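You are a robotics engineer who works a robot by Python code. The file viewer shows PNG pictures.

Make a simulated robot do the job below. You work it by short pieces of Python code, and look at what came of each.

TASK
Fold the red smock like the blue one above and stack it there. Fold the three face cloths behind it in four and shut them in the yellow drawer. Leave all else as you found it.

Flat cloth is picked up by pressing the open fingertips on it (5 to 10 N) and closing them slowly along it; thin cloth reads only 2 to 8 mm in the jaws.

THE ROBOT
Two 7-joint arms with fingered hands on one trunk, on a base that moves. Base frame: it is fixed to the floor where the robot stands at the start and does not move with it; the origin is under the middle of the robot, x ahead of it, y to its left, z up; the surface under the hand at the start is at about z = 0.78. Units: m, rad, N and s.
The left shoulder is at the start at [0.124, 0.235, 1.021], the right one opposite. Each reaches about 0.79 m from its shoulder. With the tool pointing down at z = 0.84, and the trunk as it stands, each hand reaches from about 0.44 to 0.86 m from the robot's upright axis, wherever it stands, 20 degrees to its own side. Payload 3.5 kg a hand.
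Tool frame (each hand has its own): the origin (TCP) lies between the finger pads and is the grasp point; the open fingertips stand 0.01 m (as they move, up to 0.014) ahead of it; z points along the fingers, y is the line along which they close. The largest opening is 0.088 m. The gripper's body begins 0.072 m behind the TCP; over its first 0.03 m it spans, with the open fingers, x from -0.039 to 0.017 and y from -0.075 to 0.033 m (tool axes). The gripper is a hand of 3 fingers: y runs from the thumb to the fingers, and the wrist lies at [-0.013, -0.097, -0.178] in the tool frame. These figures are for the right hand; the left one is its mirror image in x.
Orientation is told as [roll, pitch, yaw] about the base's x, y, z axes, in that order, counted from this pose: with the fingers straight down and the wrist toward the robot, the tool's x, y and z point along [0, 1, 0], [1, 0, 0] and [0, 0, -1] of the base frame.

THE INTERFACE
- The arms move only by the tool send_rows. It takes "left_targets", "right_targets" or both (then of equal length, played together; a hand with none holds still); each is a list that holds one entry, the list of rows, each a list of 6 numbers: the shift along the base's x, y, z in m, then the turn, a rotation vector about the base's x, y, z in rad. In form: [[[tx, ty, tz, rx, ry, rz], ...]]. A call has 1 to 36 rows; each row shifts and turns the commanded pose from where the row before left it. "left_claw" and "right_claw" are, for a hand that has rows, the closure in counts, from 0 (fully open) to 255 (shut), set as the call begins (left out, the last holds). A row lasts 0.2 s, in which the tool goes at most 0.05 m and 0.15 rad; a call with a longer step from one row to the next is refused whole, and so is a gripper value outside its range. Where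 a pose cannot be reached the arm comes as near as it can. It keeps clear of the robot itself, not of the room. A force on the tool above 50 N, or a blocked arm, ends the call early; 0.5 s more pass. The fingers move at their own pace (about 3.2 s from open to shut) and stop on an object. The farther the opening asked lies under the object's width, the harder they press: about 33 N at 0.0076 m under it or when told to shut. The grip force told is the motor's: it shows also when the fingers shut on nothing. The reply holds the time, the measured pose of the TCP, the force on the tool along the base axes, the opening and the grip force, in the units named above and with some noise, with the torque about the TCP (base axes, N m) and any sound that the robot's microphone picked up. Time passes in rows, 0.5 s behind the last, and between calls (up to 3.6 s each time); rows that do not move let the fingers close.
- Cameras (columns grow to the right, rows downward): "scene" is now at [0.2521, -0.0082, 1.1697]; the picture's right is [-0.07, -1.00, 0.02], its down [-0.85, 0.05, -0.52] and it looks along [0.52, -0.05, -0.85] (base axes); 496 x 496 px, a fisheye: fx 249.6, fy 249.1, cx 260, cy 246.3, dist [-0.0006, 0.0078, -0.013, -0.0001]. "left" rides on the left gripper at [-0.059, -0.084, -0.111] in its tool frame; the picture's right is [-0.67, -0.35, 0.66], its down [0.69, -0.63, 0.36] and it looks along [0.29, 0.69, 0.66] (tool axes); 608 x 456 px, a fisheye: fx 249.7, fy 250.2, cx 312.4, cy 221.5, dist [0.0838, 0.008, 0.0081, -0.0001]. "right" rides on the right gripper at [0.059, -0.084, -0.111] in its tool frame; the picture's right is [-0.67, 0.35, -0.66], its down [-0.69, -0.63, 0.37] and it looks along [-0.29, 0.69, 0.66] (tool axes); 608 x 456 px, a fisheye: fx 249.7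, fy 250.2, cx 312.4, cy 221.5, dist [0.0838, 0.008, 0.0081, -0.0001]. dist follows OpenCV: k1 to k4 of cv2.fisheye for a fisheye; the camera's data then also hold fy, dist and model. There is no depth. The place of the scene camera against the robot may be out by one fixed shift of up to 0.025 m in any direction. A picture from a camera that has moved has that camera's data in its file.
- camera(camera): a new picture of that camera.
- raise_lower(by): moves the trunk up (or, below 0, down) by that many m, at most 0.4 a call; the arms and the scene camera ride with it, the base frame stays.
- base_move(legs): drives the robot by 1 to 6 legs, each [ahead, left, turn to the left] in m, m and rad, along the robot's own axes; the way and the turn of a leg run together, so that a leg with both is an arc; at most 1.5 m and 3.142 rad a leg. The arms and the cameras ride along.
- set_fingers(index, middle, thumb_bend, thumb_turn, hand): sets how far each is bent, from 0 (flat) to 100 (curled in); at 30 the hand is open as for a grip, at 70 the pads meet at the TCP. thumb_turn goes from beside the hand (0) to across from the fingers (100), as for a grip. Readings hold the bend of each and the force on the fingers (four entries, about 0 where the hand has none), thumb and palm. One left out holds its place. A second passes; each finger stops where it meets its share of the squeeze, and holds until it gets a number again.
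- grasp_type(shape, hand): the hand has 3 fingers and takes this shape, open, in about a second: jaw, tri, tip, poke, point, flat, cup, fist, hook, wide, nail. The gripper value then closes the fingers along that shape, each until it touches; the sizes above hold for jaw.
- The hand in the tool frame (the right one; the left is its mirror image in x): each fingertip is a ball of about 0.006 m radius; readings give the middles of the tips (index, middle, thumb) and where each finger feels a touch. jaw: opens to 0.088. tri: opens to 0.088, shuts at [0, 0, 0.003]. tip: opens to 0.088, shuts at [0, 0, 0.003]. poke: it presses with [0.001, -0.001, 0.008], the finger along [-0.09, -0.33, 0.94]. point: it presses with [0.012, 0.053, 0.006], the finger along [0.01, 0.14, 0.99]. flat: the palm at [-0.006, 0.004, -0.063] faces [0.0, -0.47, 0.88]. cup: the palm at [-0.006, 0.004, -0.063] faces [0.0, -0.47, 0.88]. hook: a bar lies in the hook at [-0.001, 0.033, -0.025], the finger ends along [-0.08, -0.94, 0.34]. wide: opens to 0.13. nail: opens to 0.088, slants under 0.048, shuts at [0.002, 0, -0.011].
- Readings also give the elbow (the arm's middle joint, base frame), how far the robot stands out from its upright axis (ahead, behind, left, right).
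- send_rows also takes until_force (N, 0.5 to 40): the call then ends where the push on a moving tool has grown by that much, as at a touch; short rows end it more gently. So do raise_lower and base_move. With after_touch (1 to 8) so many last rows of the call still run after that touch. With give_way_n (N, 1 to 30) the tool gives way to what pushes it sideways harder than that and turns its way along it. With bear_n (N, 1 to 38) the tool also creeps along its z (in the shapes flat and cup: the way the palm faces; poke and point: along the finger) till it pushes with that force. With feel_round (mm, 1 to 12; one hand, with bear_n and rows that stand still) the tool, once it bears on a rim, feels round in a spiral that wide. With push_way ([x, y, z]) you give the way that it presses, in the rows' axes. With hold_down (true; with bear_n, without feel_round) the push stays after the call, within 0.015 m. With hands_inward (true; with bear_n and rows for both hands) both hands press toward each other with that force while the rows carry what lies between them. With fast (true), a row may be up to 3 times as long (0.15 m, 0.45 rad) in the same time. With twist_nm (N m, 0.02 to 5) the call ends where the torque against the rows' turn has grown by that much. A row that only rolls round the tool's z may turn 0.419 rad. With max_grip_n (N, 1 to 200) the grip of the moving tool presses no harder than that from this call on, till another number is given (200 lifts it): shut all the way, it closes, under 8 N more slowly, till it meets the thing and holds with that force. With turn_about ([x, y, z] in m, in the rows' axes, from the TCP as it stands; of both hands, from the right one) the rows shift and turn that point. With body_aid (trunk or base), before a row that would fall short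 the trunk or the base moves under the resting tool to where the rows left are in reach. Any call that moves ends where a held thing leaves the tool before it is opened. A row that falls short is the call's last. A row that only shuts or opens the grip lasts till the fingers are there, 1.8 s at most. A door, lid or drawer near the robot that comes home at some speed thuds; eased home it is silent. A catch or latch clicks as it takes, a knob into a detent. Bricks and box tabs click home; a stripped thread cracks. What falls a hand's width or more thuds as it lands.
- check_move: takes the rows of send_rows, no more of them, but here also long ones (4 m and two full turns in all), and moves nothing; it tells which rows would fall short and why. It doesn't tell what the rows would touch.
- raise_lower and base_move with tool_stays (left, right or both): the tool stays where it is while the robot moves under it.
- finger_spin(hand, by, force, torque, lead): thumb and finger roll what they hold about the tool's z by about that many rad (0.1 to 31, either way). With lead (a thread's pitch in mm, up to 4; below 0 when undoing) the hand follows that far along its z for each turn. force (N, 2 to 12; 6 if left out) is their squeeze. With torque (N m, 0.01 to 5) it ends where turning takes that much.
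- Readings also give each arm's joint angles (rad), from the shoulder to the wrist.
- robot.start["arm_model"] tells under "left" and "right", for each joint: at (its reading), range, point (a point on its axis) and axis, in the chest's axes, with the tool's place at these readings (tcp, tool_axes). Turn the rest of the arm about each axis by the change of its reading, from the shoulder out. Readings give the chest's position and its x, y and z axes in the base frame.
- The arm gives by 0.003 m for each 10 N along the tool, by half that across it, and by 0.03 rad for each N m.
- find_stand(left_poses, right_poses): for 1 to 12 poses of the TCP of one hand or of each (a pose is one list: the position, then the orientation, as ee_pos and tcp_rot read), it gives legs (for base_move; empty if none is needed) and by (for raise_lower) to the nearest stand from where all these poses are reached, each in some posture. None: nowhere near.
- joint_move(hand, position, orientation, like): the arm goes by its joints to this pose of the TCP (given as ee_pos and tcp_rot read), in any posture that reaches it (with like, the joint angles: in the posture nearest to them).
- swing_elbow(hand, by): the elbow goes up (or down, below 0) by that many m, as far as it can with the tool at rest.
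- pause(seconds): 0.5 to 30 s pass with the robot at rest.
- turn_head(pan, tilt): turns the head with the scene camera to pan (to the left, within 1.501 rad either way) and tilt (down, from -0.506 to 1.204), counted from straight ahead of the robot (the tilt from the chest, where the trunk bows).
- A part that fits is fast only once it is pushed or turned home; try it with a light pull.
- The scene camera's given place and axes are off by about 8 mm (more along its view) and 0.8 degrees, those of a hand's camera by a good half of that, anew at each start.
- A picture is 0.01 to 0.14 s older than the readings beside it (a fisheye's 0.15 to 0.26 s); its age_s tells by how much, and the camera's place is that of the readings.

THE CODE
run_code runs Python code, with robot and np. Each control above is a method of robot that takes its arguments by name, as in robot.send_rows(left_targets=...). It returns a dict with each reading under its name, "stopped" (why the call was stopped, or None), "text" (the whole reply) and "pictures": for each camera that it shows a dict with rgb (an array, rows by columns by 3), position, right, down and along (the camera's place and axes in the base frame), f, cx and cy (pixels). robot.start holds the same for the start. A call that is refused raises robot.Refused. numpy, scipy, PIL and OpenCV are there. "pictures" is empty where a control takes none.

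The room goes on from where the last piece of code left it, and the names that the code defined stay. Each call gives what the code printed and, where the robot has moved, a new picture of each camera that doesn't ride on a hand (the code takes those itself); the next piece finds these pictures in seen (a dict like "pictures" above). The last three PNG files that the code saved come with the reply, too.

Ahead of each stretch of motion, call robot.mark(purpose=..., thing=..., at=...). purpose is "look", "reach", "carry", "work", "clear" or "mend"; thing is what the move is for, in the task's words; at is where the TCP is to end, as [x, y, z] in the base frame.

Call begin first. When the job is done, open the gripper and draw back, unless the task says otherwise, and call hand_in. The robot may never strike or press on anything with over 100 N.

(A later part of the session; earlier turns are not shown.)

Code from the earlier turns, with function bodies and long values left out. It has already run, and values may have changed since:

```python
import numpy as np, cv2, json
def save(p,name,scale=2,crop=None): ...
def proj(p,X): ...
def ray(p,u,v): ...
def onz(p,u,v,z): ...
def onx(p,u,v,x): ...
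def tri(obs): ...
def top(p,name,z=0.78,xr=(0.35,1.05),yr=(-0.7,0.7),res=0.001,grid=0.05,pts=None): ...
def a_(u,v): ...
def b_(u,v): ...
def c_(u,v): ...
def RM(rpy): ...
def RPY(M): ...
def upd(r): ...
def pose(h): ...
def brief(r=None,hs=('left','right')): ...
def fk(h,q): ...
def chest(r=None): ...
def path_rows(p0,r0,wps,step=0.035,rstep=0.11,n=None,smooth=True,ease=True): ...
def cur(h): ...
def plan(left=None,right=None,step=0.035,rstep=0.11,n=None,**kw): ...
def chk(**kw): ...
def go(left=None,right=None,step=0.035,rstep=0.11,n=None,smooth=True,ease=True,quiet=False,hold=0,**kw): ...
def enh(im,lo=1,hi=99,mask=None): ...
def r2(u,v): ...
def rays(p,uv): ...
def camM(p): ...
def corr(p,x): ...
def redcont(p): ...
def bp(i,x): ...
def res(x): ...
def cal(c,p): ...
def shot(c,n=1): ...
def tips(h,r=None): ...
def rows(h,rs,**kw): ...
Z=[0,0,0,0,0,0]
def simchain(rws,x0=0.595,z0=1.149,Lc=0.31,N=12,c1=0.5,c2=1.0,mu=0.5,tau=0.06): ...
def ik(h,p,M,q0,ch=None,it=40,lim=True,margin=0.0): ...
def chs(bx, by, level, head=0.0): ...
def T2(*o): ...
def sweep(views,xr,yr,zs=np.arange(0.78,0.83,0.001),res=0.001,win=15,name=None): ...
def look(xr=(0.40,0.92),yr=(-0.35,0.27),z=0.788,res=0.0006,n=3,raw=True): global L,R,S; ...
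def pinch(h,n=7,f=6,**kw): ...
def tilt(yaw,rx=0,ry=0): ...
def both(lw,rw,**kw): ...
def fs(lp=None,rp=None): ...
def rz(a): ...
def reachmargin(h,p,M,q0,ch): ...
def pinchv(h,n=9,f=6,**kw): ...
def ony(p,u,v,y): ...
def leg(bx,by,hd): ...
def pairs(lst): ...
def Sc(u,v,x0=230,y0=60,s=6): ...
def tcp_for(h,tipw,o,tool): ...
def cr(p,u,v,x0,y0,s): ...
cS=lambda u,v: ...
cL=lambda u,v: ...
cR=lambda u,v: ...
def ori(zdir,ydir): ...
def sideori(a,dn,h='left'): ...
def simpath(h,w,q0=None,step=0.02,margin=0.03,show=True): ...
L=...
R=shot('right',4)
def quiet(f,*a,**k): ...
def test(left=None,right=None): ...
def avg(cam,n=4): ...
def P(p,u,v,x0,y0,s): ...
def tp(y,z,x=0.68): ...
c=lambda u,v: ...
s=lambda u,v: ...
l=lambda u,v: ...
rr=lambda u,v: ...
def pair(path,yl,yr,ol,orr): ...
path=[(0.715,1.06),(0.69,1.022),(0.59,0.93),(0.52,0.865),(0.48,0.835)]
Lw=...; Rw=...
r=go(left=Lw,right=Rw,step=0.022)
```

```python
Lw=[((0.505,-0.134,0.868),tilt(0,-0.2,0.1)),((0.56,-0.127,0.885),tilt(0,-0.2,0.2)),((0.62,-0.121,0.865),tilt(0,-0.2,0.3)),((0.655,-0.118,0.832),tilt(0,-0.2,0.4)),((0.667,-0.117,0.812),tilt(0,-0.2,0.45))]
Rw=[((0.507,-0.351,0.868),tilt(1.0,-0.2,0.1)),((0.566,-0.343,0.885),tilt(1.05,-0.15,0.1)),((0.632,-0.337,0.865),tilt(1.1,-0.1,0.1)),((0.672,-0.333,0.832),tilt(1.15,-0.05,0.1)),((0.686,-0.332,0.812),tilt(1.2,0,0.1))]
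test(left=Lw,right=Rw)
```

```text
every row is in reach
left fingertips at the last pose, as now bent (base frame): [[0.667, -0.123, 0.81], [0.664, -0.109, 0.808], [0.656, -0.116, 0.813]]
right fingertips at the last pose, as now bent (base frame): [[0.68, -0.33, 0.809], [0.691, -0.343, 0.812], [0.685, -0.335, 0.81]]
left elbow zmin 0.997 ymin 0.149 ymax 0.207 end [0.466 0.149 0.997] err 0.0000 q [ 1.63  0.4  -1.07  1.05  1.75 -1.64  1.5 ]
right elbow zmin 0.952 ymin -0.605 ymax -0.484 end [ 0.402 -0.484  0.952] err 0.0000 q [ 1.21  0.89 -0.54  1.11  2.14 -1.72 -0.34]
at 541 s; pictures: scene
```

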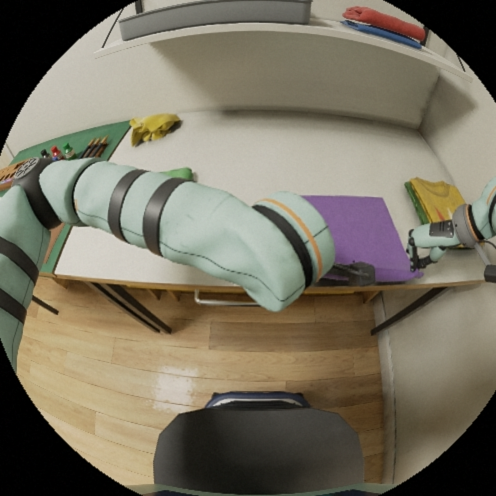

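```python
robot.mark(purpose='work',thing='purple face cloth',at=[0.686,-0.332,0.812])
r=go(left=Lw,right=Rw,step=0.02)
look((0.42,0.85),(-0.5,0.0),0.785)
```

```text
t 544.4 stopped None base [0.0555, -0.0825, 0.003] trunk [-0.129, 0.326]
  left [0.6671, -0.1165, 0.8114] [-0.215, 0.445, -0.052] F [0.6, 1.1, 0.6] w 0.0 g 20.3 ff [0.0, 0.1, 0.1, 0.0, 0.0, 0.1] elb [0.466, 0.155, 0.997] q [1.628, 0.414, -1.066, 1.094, 1.747, -1.649, 1.531]
  right [0.6864, -0.3321, 0.812] [0.096, 0.037, 1.204] F [0.8, 0.7, 0.4] w 0.0 g 32.7 ff [0.1, 0.0, 0.1, 0.1, 0.1, 0.1] elb [0.399, -0.489, 0.956] q [1.203, 0.911, -0.555, 1.148, 2.159, -1.709, -0.328]
  > left joints allow a turn about the tool's z of: [1.396, -0.698]
  > right joints allow a turn about the tool's z of: [3.142, -0.698]
  > stops so far: 1
at 545 s; pictures: scene, a.png, left.png, right.png
```

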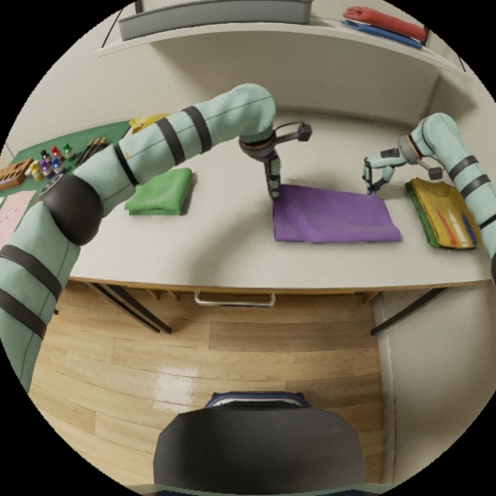

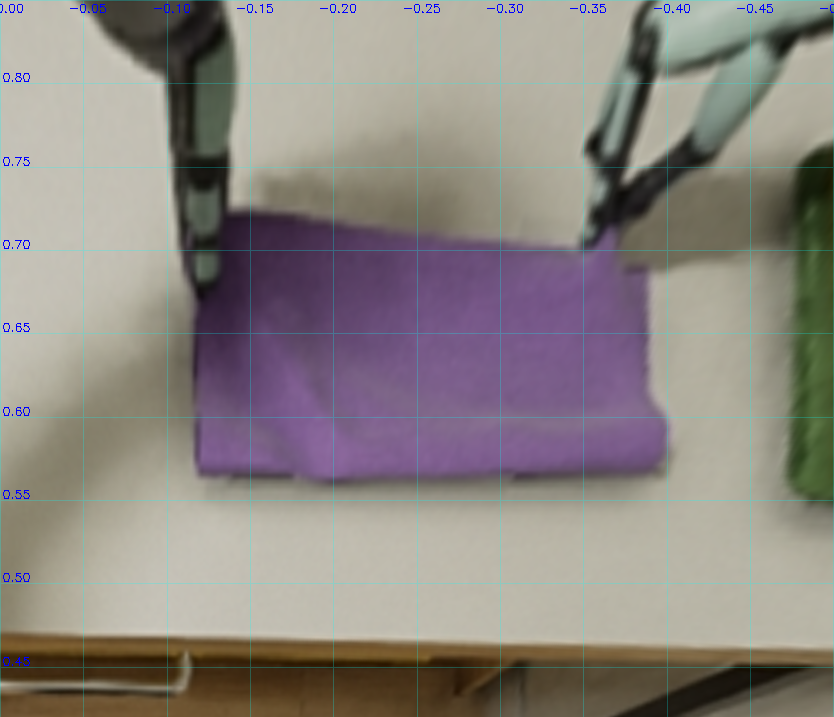

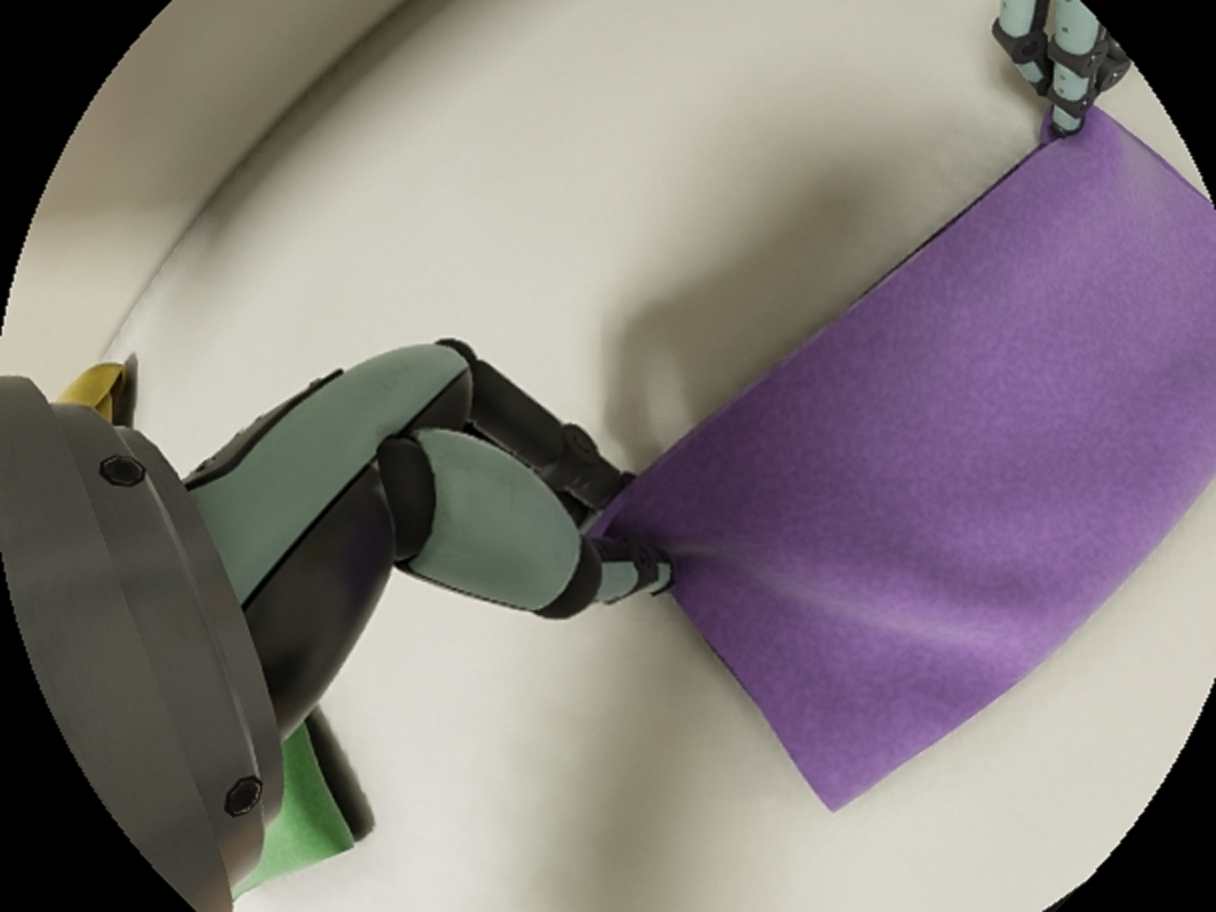

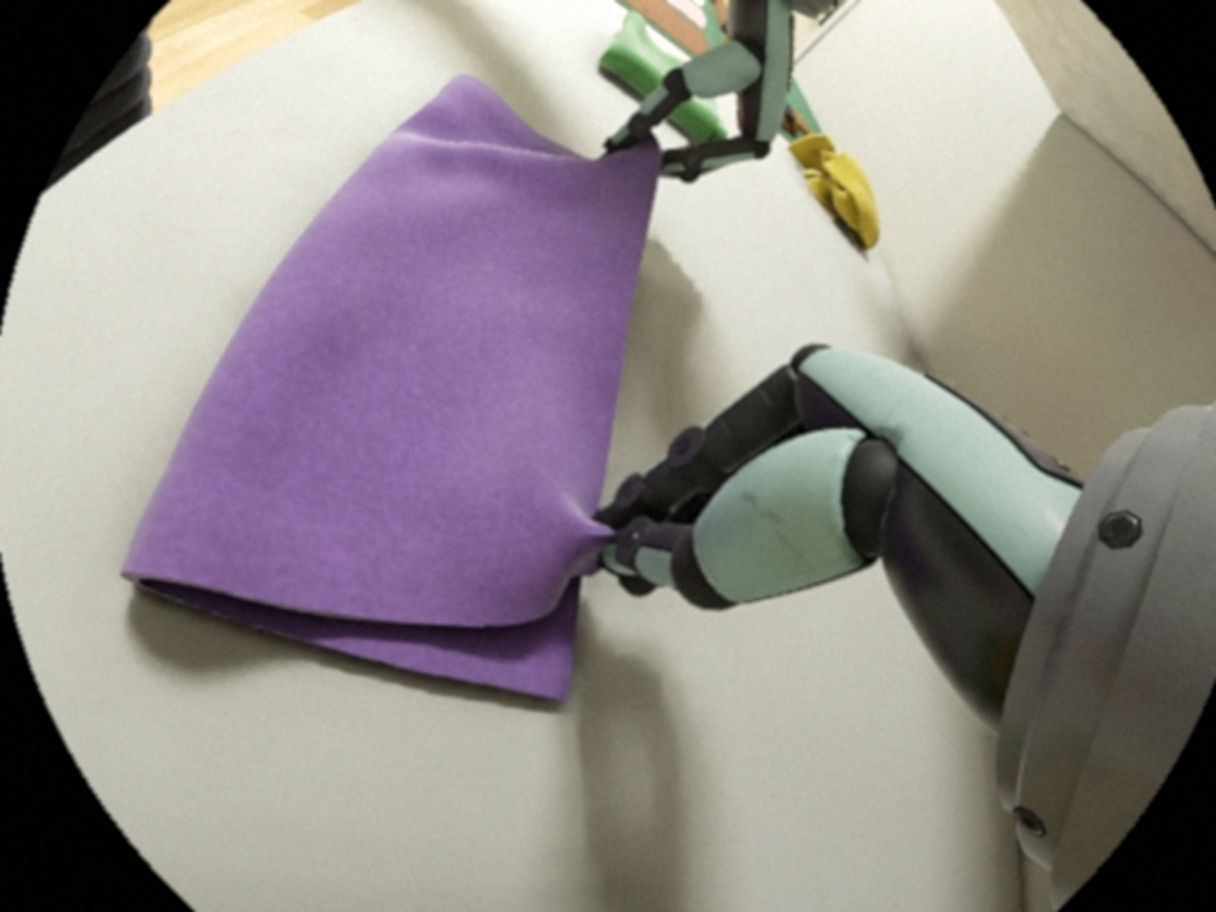

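```python
r=go(left=[((0.666,-0.117,0.804),None)],right=[((0.686,-0.334,0.806),None)],step=0.01,quiet=True)
robot.mark(purpose='clear',thing='purple face cloth',at=[0.69,-0.34,0.85])
r=rows('both',[Z]*4,left_claw=150,right_claw=125,max_grip_n=200)
r=go(left=[((0.678,-0.11,0.814),None),((0.69,-0.07,0.865),tilt(0,-0.1,0.2))],right=[((0.688,-0.342,0.818),None),((0.68,-0.335,0.86),tilt(1.3,0,0))],step=0.015)
look((0.42,0.85),(-0.5,0.0),0.785)
```

```text
t 547.0 stopped None base [0.0555, -0.0825, 0.003] trunk [-0.129, 0.326]
  left [0.6664, -0.1177, 0.8043] [-0.215, 0.443, -0.052] F [-2.1, 0.4, 1.6] w 0.035 g 0.0 ff [0.0, 0.0, 0.1, 0.0, 0.0, 0.0] elb [0.465, 0.154, 0.993] q [1.618, 0.407, -1.07, 1.091, 1.73, -1.635, 1.525]
  right [0.6861, -0.3339, 0.8061] [0.096, 0.037, 1.204] F [3.6, 0.7, 0.2] w 0.0452 g 0.0 ff [0.1, 0.1, 0.0, 0.0, 0.0, 0.0] elb [0.398, -0.489, 0.953] q [1.192, 0.908, -0.553, 1.143, 2.15, -1.7, -0.342]
  > left_mean force: [-2.01, 0.27, 1.43]
  > right_mean force: [3.66, 0.69, 0.29]
  > left joints allow a turn about the tool's z of: [1.222, -0.698]
  > right joints allow a turn about the tool's z of: [2.618, -0.698]
  > stops so far: 1
t 548.8 stopped None base [0.0555, -0.0825, 0.003] trunk [-0.129, 0.326]
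  left [0.6902, -0.0694, 0.8653] [-0.101, 0.197, -0.007] F [-1.0, 0.3, -1.0] w 0.0352 g 0.0 ff [0.0, 0.0, 0.1, 0.1, 0.1, 0.0] elb [0.466, 0.2, 1.027] q [1.677, 0.586, -1.087, 1.344, 1.602, -1.688, 1.639]
  right [0.6801, -0.3346, 0.86] [0.0, -0.005, 1.3] F [1.3, -0.6, 1.2] w 0.0452 g 0.0 ff [0.0, 0.0, 0.1, 0.1, 0.0, 0.0] elb [0.392, -0.504, 0.971] q [1.213, 0.981, -0.504, 1.26, 2.222, -1.749, -0.358]
  > left joints allow a turn about the tool's z of: [1.571, -1.222]
  > right joints allow a turn about the tool's z of: [2.443, -1.047]
  > stops so far: 1
at 549 s; pictures: scene, a.png, left.png, right.png
```

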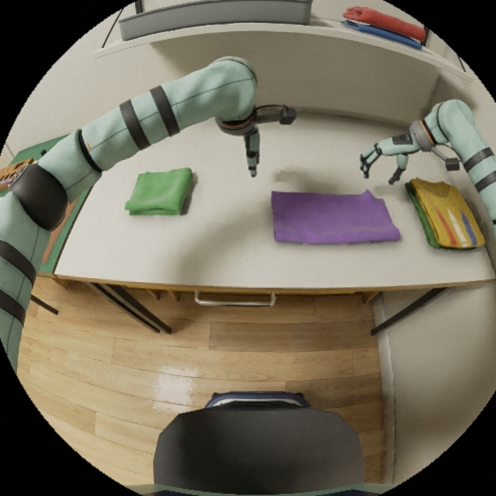

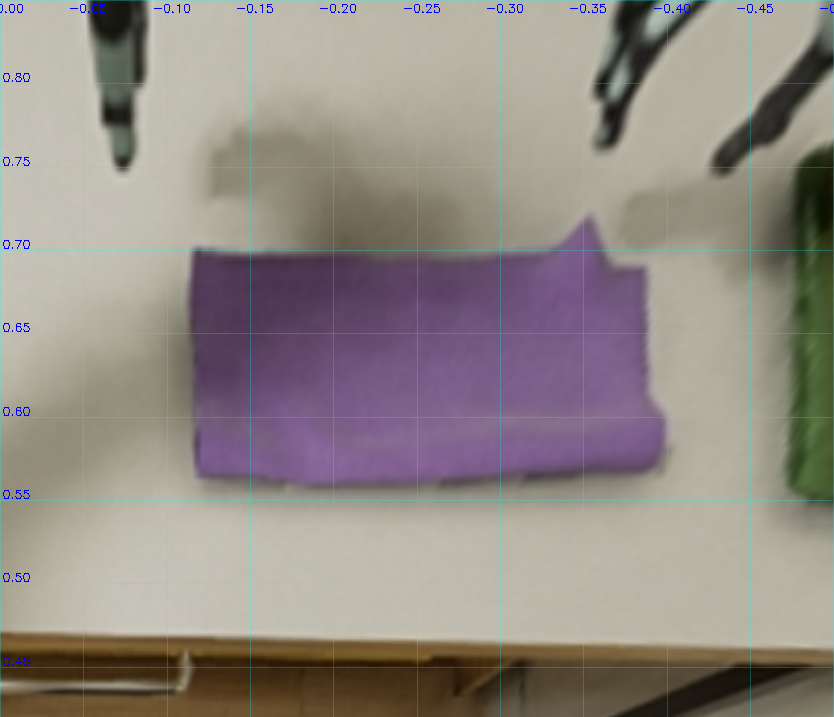

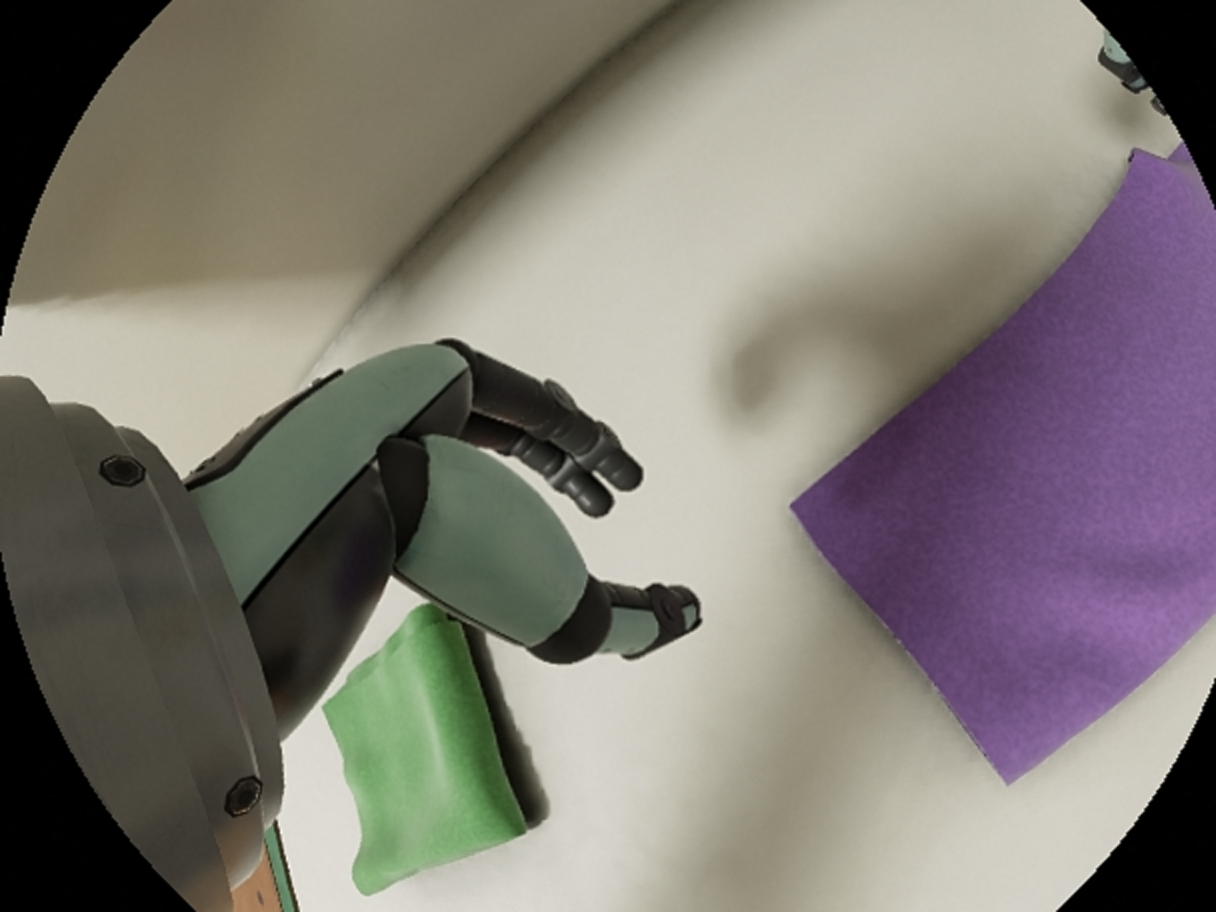

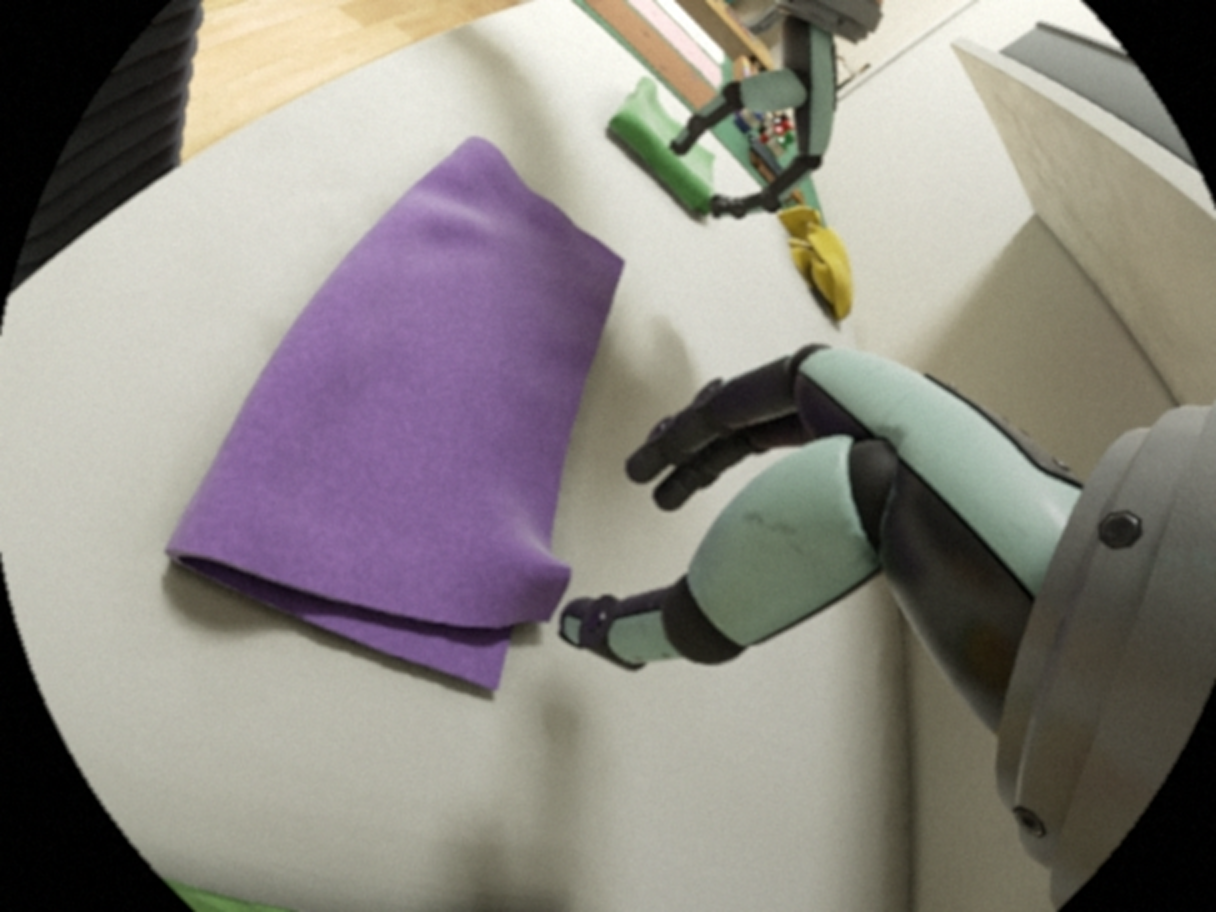

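```python
S2=avg('scene',6); R2=avg('right',4); L2=avg('left',4)
save(S2,'a.png',16,(350,175,410,225)); save(R2,'right.png',9,(210,240,310,360)); save(L2,'left.png',12,(540,50,608,120))
print(onz(L,790/2,507/2,0.792),onz(L,1008/2,785/2,0.79),T2((L,790,507,2),(R,625,262,2)))
```

```text
[ 0.69133238 -0.11088634  0.792     ] [ 0.55515765 -0.11349509  0.79      ] (array([ 0.6909, -0.1114,  0.8008]), array([0.0017, 0.0017]))
at 549 s; pictures: a.png, right.png, left.png
```

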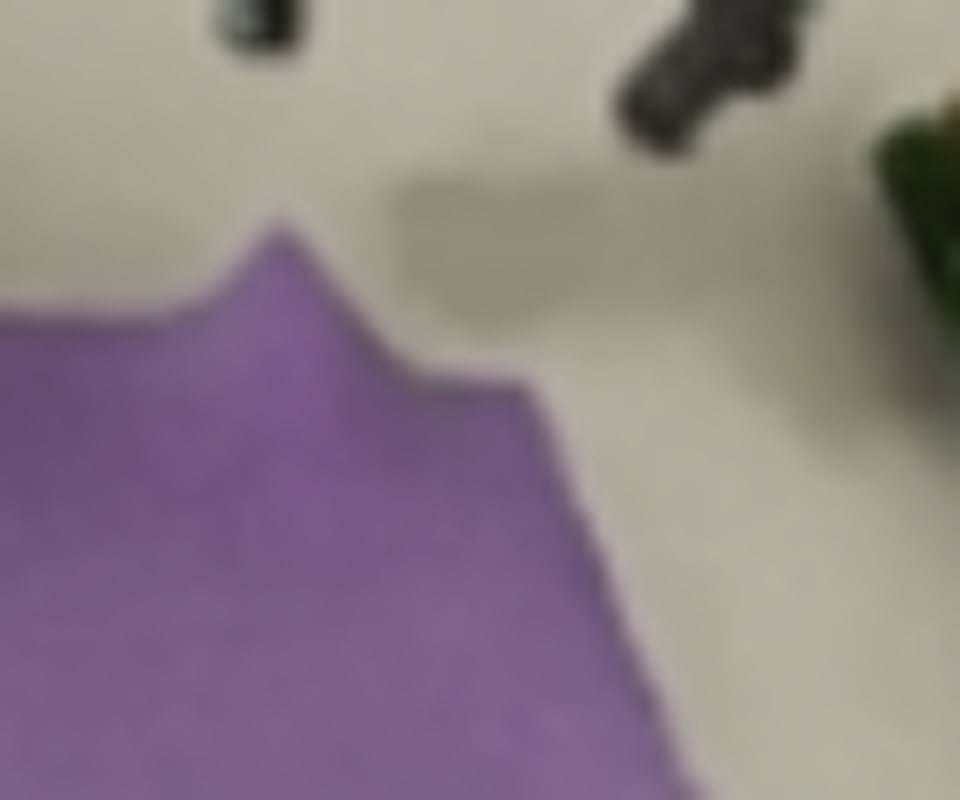

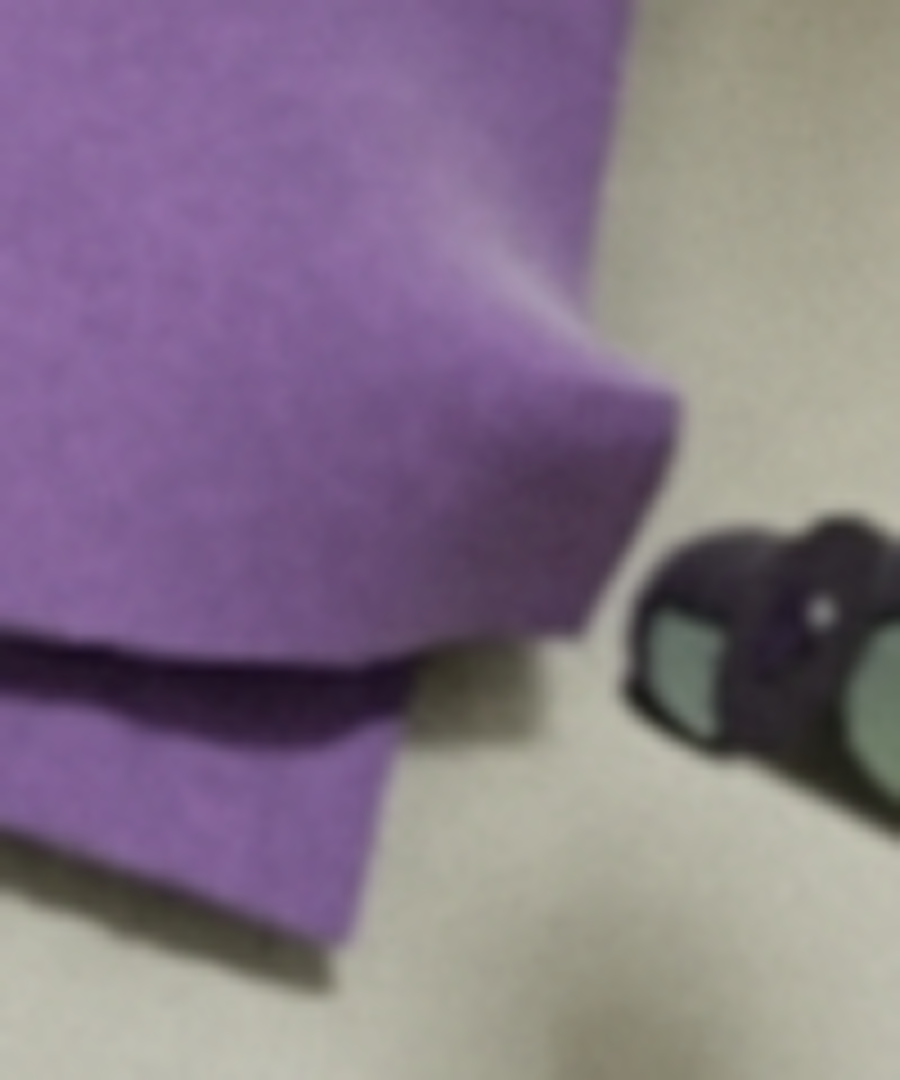

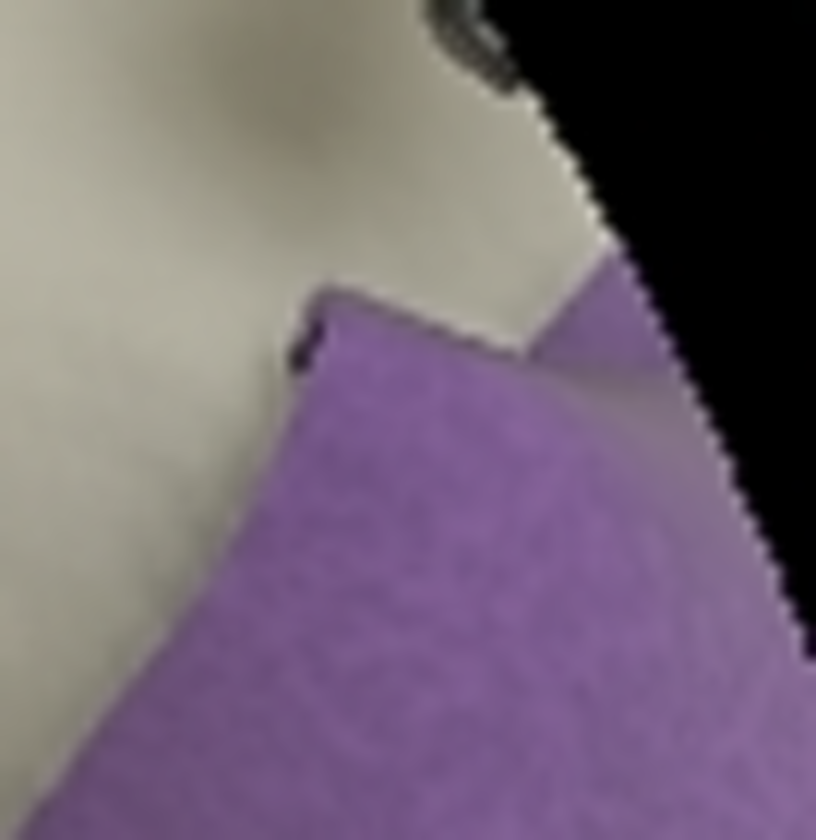

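```python
print('apex',T2(P(R2,680,400,210,240,9),P(S2,283,222,350,175,16)),T2(P(R2,680,400,210,240,9),P(L2,328,287,540,50,12)))
print('tip',onz(R2,210+582/9,240+638/9,0.784),T2(P(R2,582,638,210,240,9),P(L2,298,365,540,50,12)))
print('low corner',onz(R2,210+345/9,240+945/9,0.786))
```

```text
apex (array([ 0.6946, -0.3355,  0.8144]), array([0.0041, 0.0041])) (array([ 0.6976, -0.3333,  0.8143]), array([0.0013, 0.0013]))
tip [ 0.71261588 -0.34684776  0.784     ] (array([ 0.7039, -0.3495,  0.7928]), array([0.0031, 0.0031]))
low corner [ 0.69523543 -0.38177899  0.786     ]
at 549 s; pictures: none, as the robot has not moved
```

```python
o=tilt(1.45,0.25,0); M=RM(o)
th=np.array([0,-0.0285,0.002])
def tt(x,y,z): return (tuple(np.array([x,y,z])-M@th),o)
Rw=[tt(0.70,-0.35,0.822),tt(0.70,-0.347,0.80),tt(0.70,-0.349,0.7915),tt(0.70,-0.362,0.791),tt(0.70,-0.378,0.792),tt(0.698,-0.384,0.81),tt(0.69,-0.36,0.85)]
robot.mark(purpose='mend',thing='purple face cloth',at=list(Rw[4][0]))
r=go(right=Rw,step=0.01)
look((0.42,0.85),(-0.5,0.0),0.785)
```

```text
t 552.7 stopped None base [0.0555, -0.0825, 0.003] trunk [-0.129, 0.326]
  right [0.6934, -0.3344, 0.8586] [0.028, -0.241, 1.443] F [1.6, -1.6, -0.3] w 0.0452 g 0.0 ff [0.0, 0.0, 0.0, 0.0, 0.0, 0.1] elb [0.406, -0.481, 0.96] q [1.229, 0.876, -0.394, 0.977, 2.435, -1.888, -0.611]
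  > right joints allow a turn about the tool's z of: [2.967, -0.524]
  > stops so far: 1
at 553 s; pictures: scene, a.png, left.png, right.png
```

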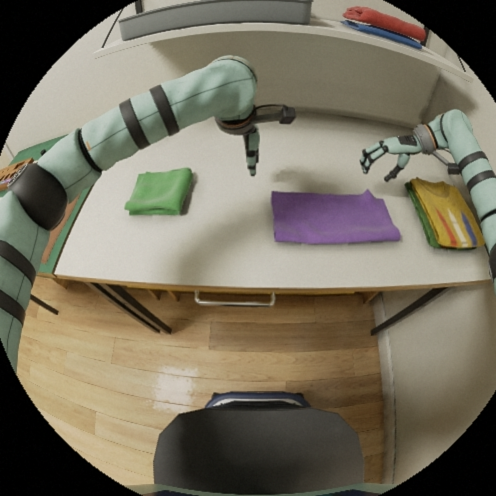

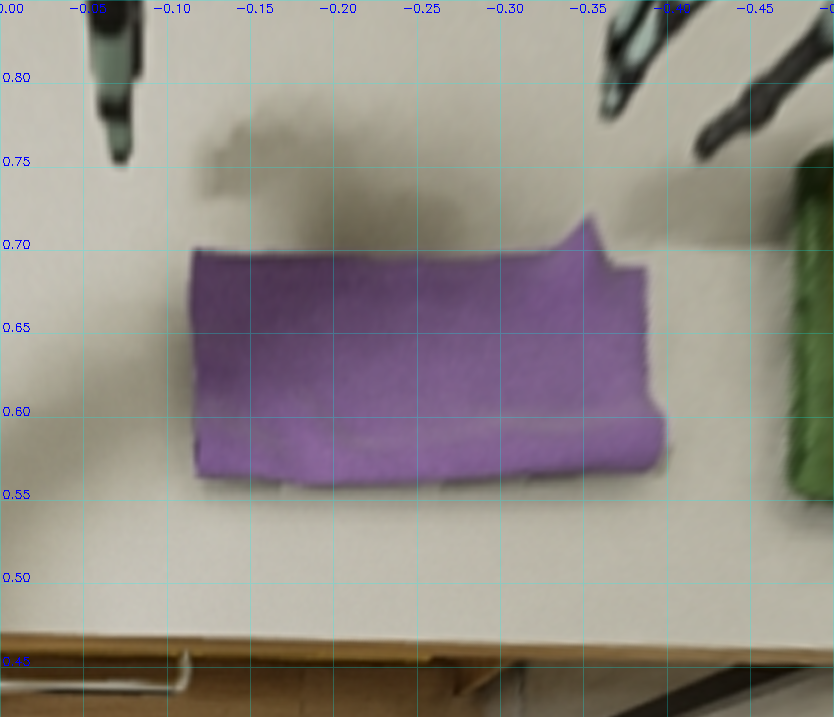

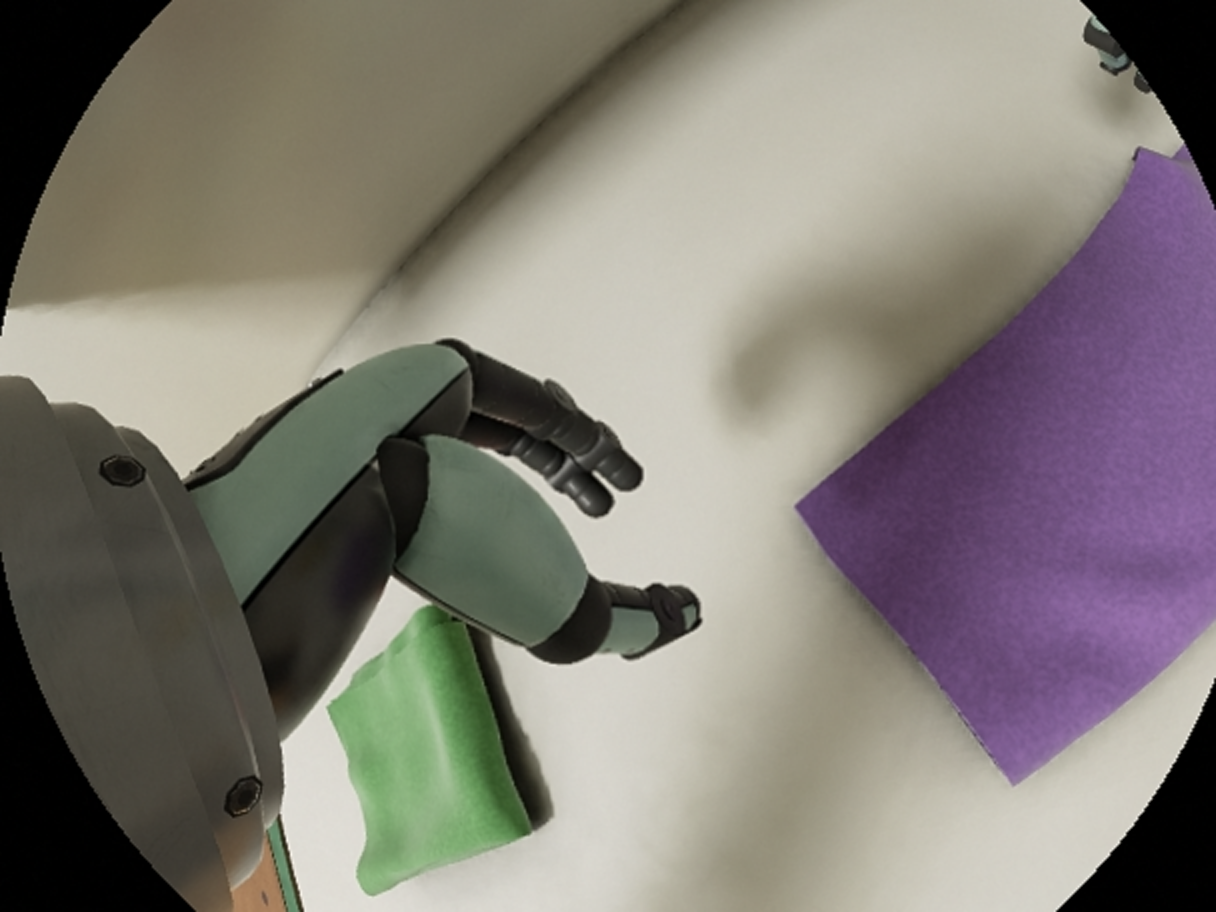

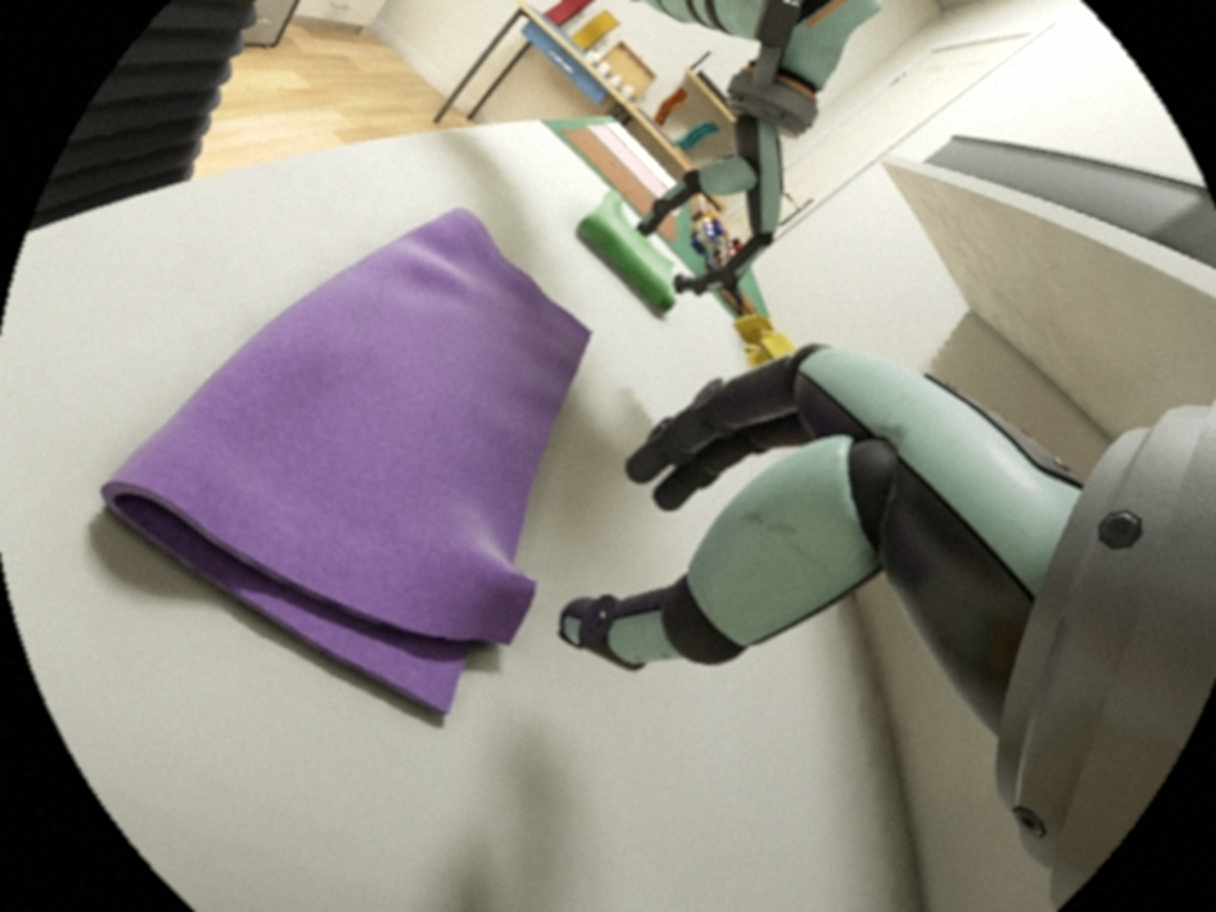

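```python
R5=avg('right',4); save(R5,'right.png',9,(190,250,290,370))
print('apex',T2(P(R2,680,400,210,240,9),(R5,535,582,2)))
print('tip',T2(P(R2,582,638,210,240,9),(R5,511,644,2)), onz(R5,511/2,644/2,0.784))
print('low',T2(P(R2,345,945,210,240,9),(R5,446,712,2)),onz(R5,446/2,712/2,0.786))
print(tips('right'))
```

```text
apex (array([ 0.6991, -0.3331,  0.8139]), array([0.0003, 0.0003]))
tip (array([ 0.7045, -0.3512,  0.7981]), array([0., 0.])) [ 0.71202884 -0.34300488  0.784     ]
low (array([ 0.6914, -0.3828,  0.7932]), array([0.0003, 0.0003])) [ 0.6942051  -0.38042527  0.786     ]
[[ 0.69208605 -0.30627523  0.86225933]
 [ 0.70632455 -0.30690642  0.8624509 ]
 [ 0.69016618 -0.36123857  0.84875654]]
at 553 s; pictures: right.png
```

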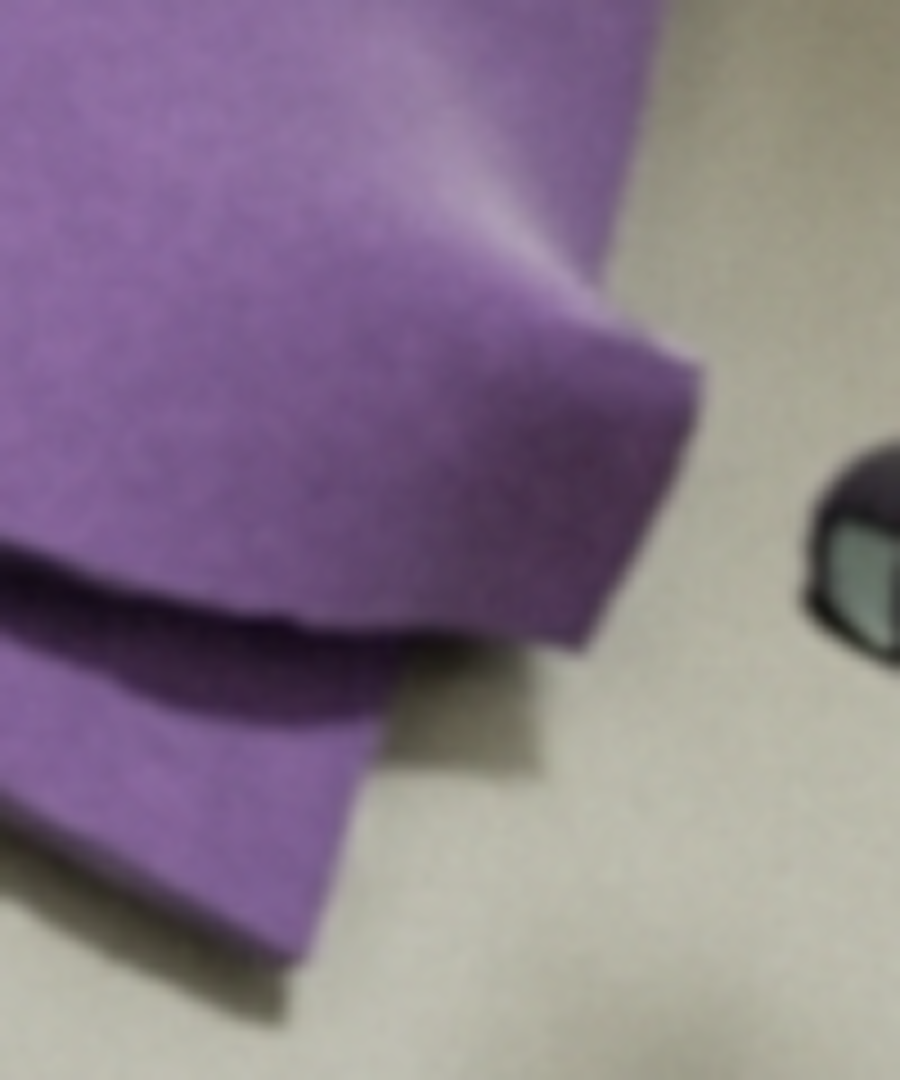

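```python
yr=1.585
Rw=[((0.65,-0.22,0.85),tilt(yr,0.05,0)),((0.626,-0.153,0.82),tilt(yr,0,0))]
Lw=[((0.69,0.03,0.88),tilt(0.1,0,0.05)),((0.68,0.13,0.87),tilt(0.2,0,0))]
R2w=[((0.626,-0.153,0.7935),tilt(yr,0,0)),((0.626,-0.162,0.835),tilt(yr,0,0)),((0.626,-0.195,0.868),tilt(yr,0.1,0)),((0.627,-0.245,0.865),tilt(yr,0.2,0)),((0.627,-0.305,0.82),tilt(yr,0.2,0)),((0.627,-0.30,0.82),tilt(yr,-0.25,0)),((0.627,-0.41,0.86),tilt(yr,-0.25,0))]
test(left=Lw,right=Rw); test(right=Rw+R2w)
```

```text
every row is in reach
left fingertips at the last pose, as now bent (base frame): [[0.704, 0.13, 0.866], [0.701, 0.144, 0.867], [0.655, 0.125, 0.867]]
right fingertips at the last pose, as now bent (base frame): [[0.62, -0.124, 0.817], [0.635, -0.123, 0.817], [0.626, -0.181, 0.817]]
left elbow zmin 1.026 ymin 0.206 ymax 0.347 end [0.402 0.347 1.036] err 0.0002 q [ 1.49  1.1  -1.07  1.78  1.44 -1.66  1.74]
right elbow zmin 0.928 ymin -0.478 ymax -0.427 end [ 0.425 -0.427  0.928] err 0.0002 q [ 1.24  0.68 -0.64  1.44  2.04 -1.68 -0.27]
every row is in reach
right fingertips at the last pose, as now bent (base frame): [[0.621, -0.383, 0.851], [0.636, -0.381, 0.85], [0.627, -0.438, 0.865]]
right elbow zmin 0.920 ymin -0.534 ymax -0.427 end [ 0.371 -0.534  0.992] err 0.0003 q [ 1.2   1.13 -0.57  1.34  2.38 -2.06 -0.45]
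at 553 s; pictures: scene
```

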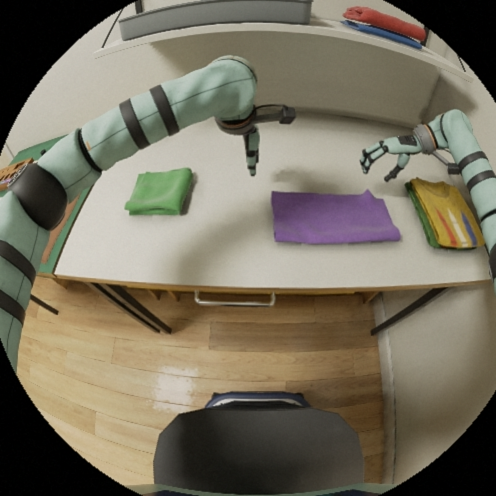

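```python
robot.mark(purpose='reach',thing='purple face cloth',at=[0.626,-0.153,0.7935])
r=go(left=Lw,right=Rw,right_claw=125,quiet=True)
R5=shot('right'); print(onz(R5,0,0,0.79) if False else '')
top(R5,'a.png',0.792,(0.52,0.74),(-0.24,-0.06),0.0003,0.02)
print(tips('right'))
```

```text
[[ 0.62092861 -0.12357088  0.81742945]
 [ 0.63510527 -0.12212844  0.81776384]
 [ 0.62699788 -0.17987465  0.81725765]]
at 555 s; pictures: scene, a.png
```

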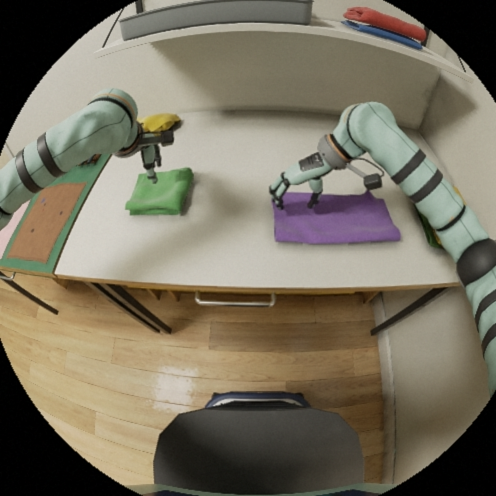

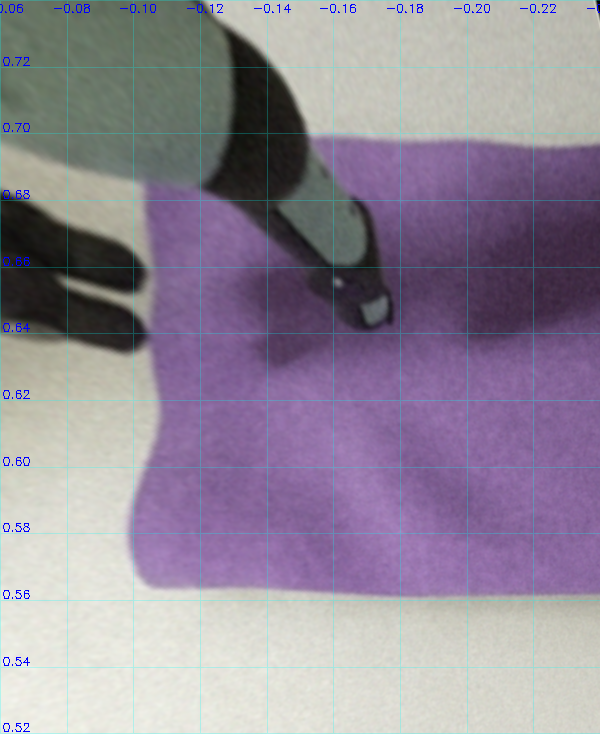

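```python
robot.mark(purpose='work',thing='purple face cloth',at=[0.627,-0.245,0.865])
r=go(right=[((0.627,-0.153,0.7935),None)],step=0.012,quiet=True)
r=rows('right',[Z]*3,bear_n=9)
r=rows('right',[Z]*7,bear_n=9,right_claw=255)
r=go(right=[((0.627,-0.16,0.83),tilt(yr,0,0)),((0.627,-0.19,0.862),tilt(yr,0.08,0))],step=0.013)
look((0.42,0.85),(-0.5,0.0),0.785)
```

```text
t 557.3 stopped None base [0.0555, -0.0825, 0.003] trunk [-0.129, 0.326]
  right [0.6269, -0.1526, 0.7948] [-0.004, -0.009, 1.588] F [2.3, 1.0, 7.2] w 0.045 g 0.0 ff [0.0, 0.1, 0.0, 0.0, 0.0, 0.0] elb [0.417, -0.427, 0.915] q [1.197, 0.667, -0.641, 1.44, 2.002, -1.639, -0.319]
  > left_mean force: [0.55, -0.29, -0.14]
  > right_mean force: [1.47, 1.13, 6.59]
  > right joints allow a turn about the tool's z of: [2.269, -1.396]
  > stops so far: 1
t 561.1 stopped None base [0.0555, -0.0825, 0.003] trunk [-0.129, 0.326]
  right [0.6264, -0.1525, 0.7948] [-0.004, -0.009, 1.587] F [-0.3, 0.9, 8.5] w 0.0 g 32.3 ff [0.1, 0.0, 0.0, 0.0, 0.1, 0.1] elb [0.417, -0.427, 0.915] q [1.197, 0.667, -0.642, 1.44, 2.0, -1.637, -0.318]
  > left_mean force: [0.52, -0.29, -0.16]
  > right_mean force: [-0.28, 0.99, 8.76]
  > right joints allow a turn about the tool's z of: [2.269, -1.396]
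  > stops so far: 1
t 563.2 stopped None base [0.0555, -0.0825, 0.003] trunk [-0.13, 0.325]
  right [0.6272, -0.1902, 0.8586] [0.005, -0.077, 1.585] F [0.5, -0.2, -1.4] w 0.0 g 32.9 ff [0.1, 0.1, 0.0, 0.0, 0.0, 0.0] elb [0.414, -0.459, 0.945] q [1.236, 0.801, -0.571, 1.487, 2.206, -1.714, -0.288]
  > right joints allow a turn about the tool's z of: [2.443, -0.873]
  > stops so far: 1
at 563 s; pictures: scene, a.png, left.png, right.png
```

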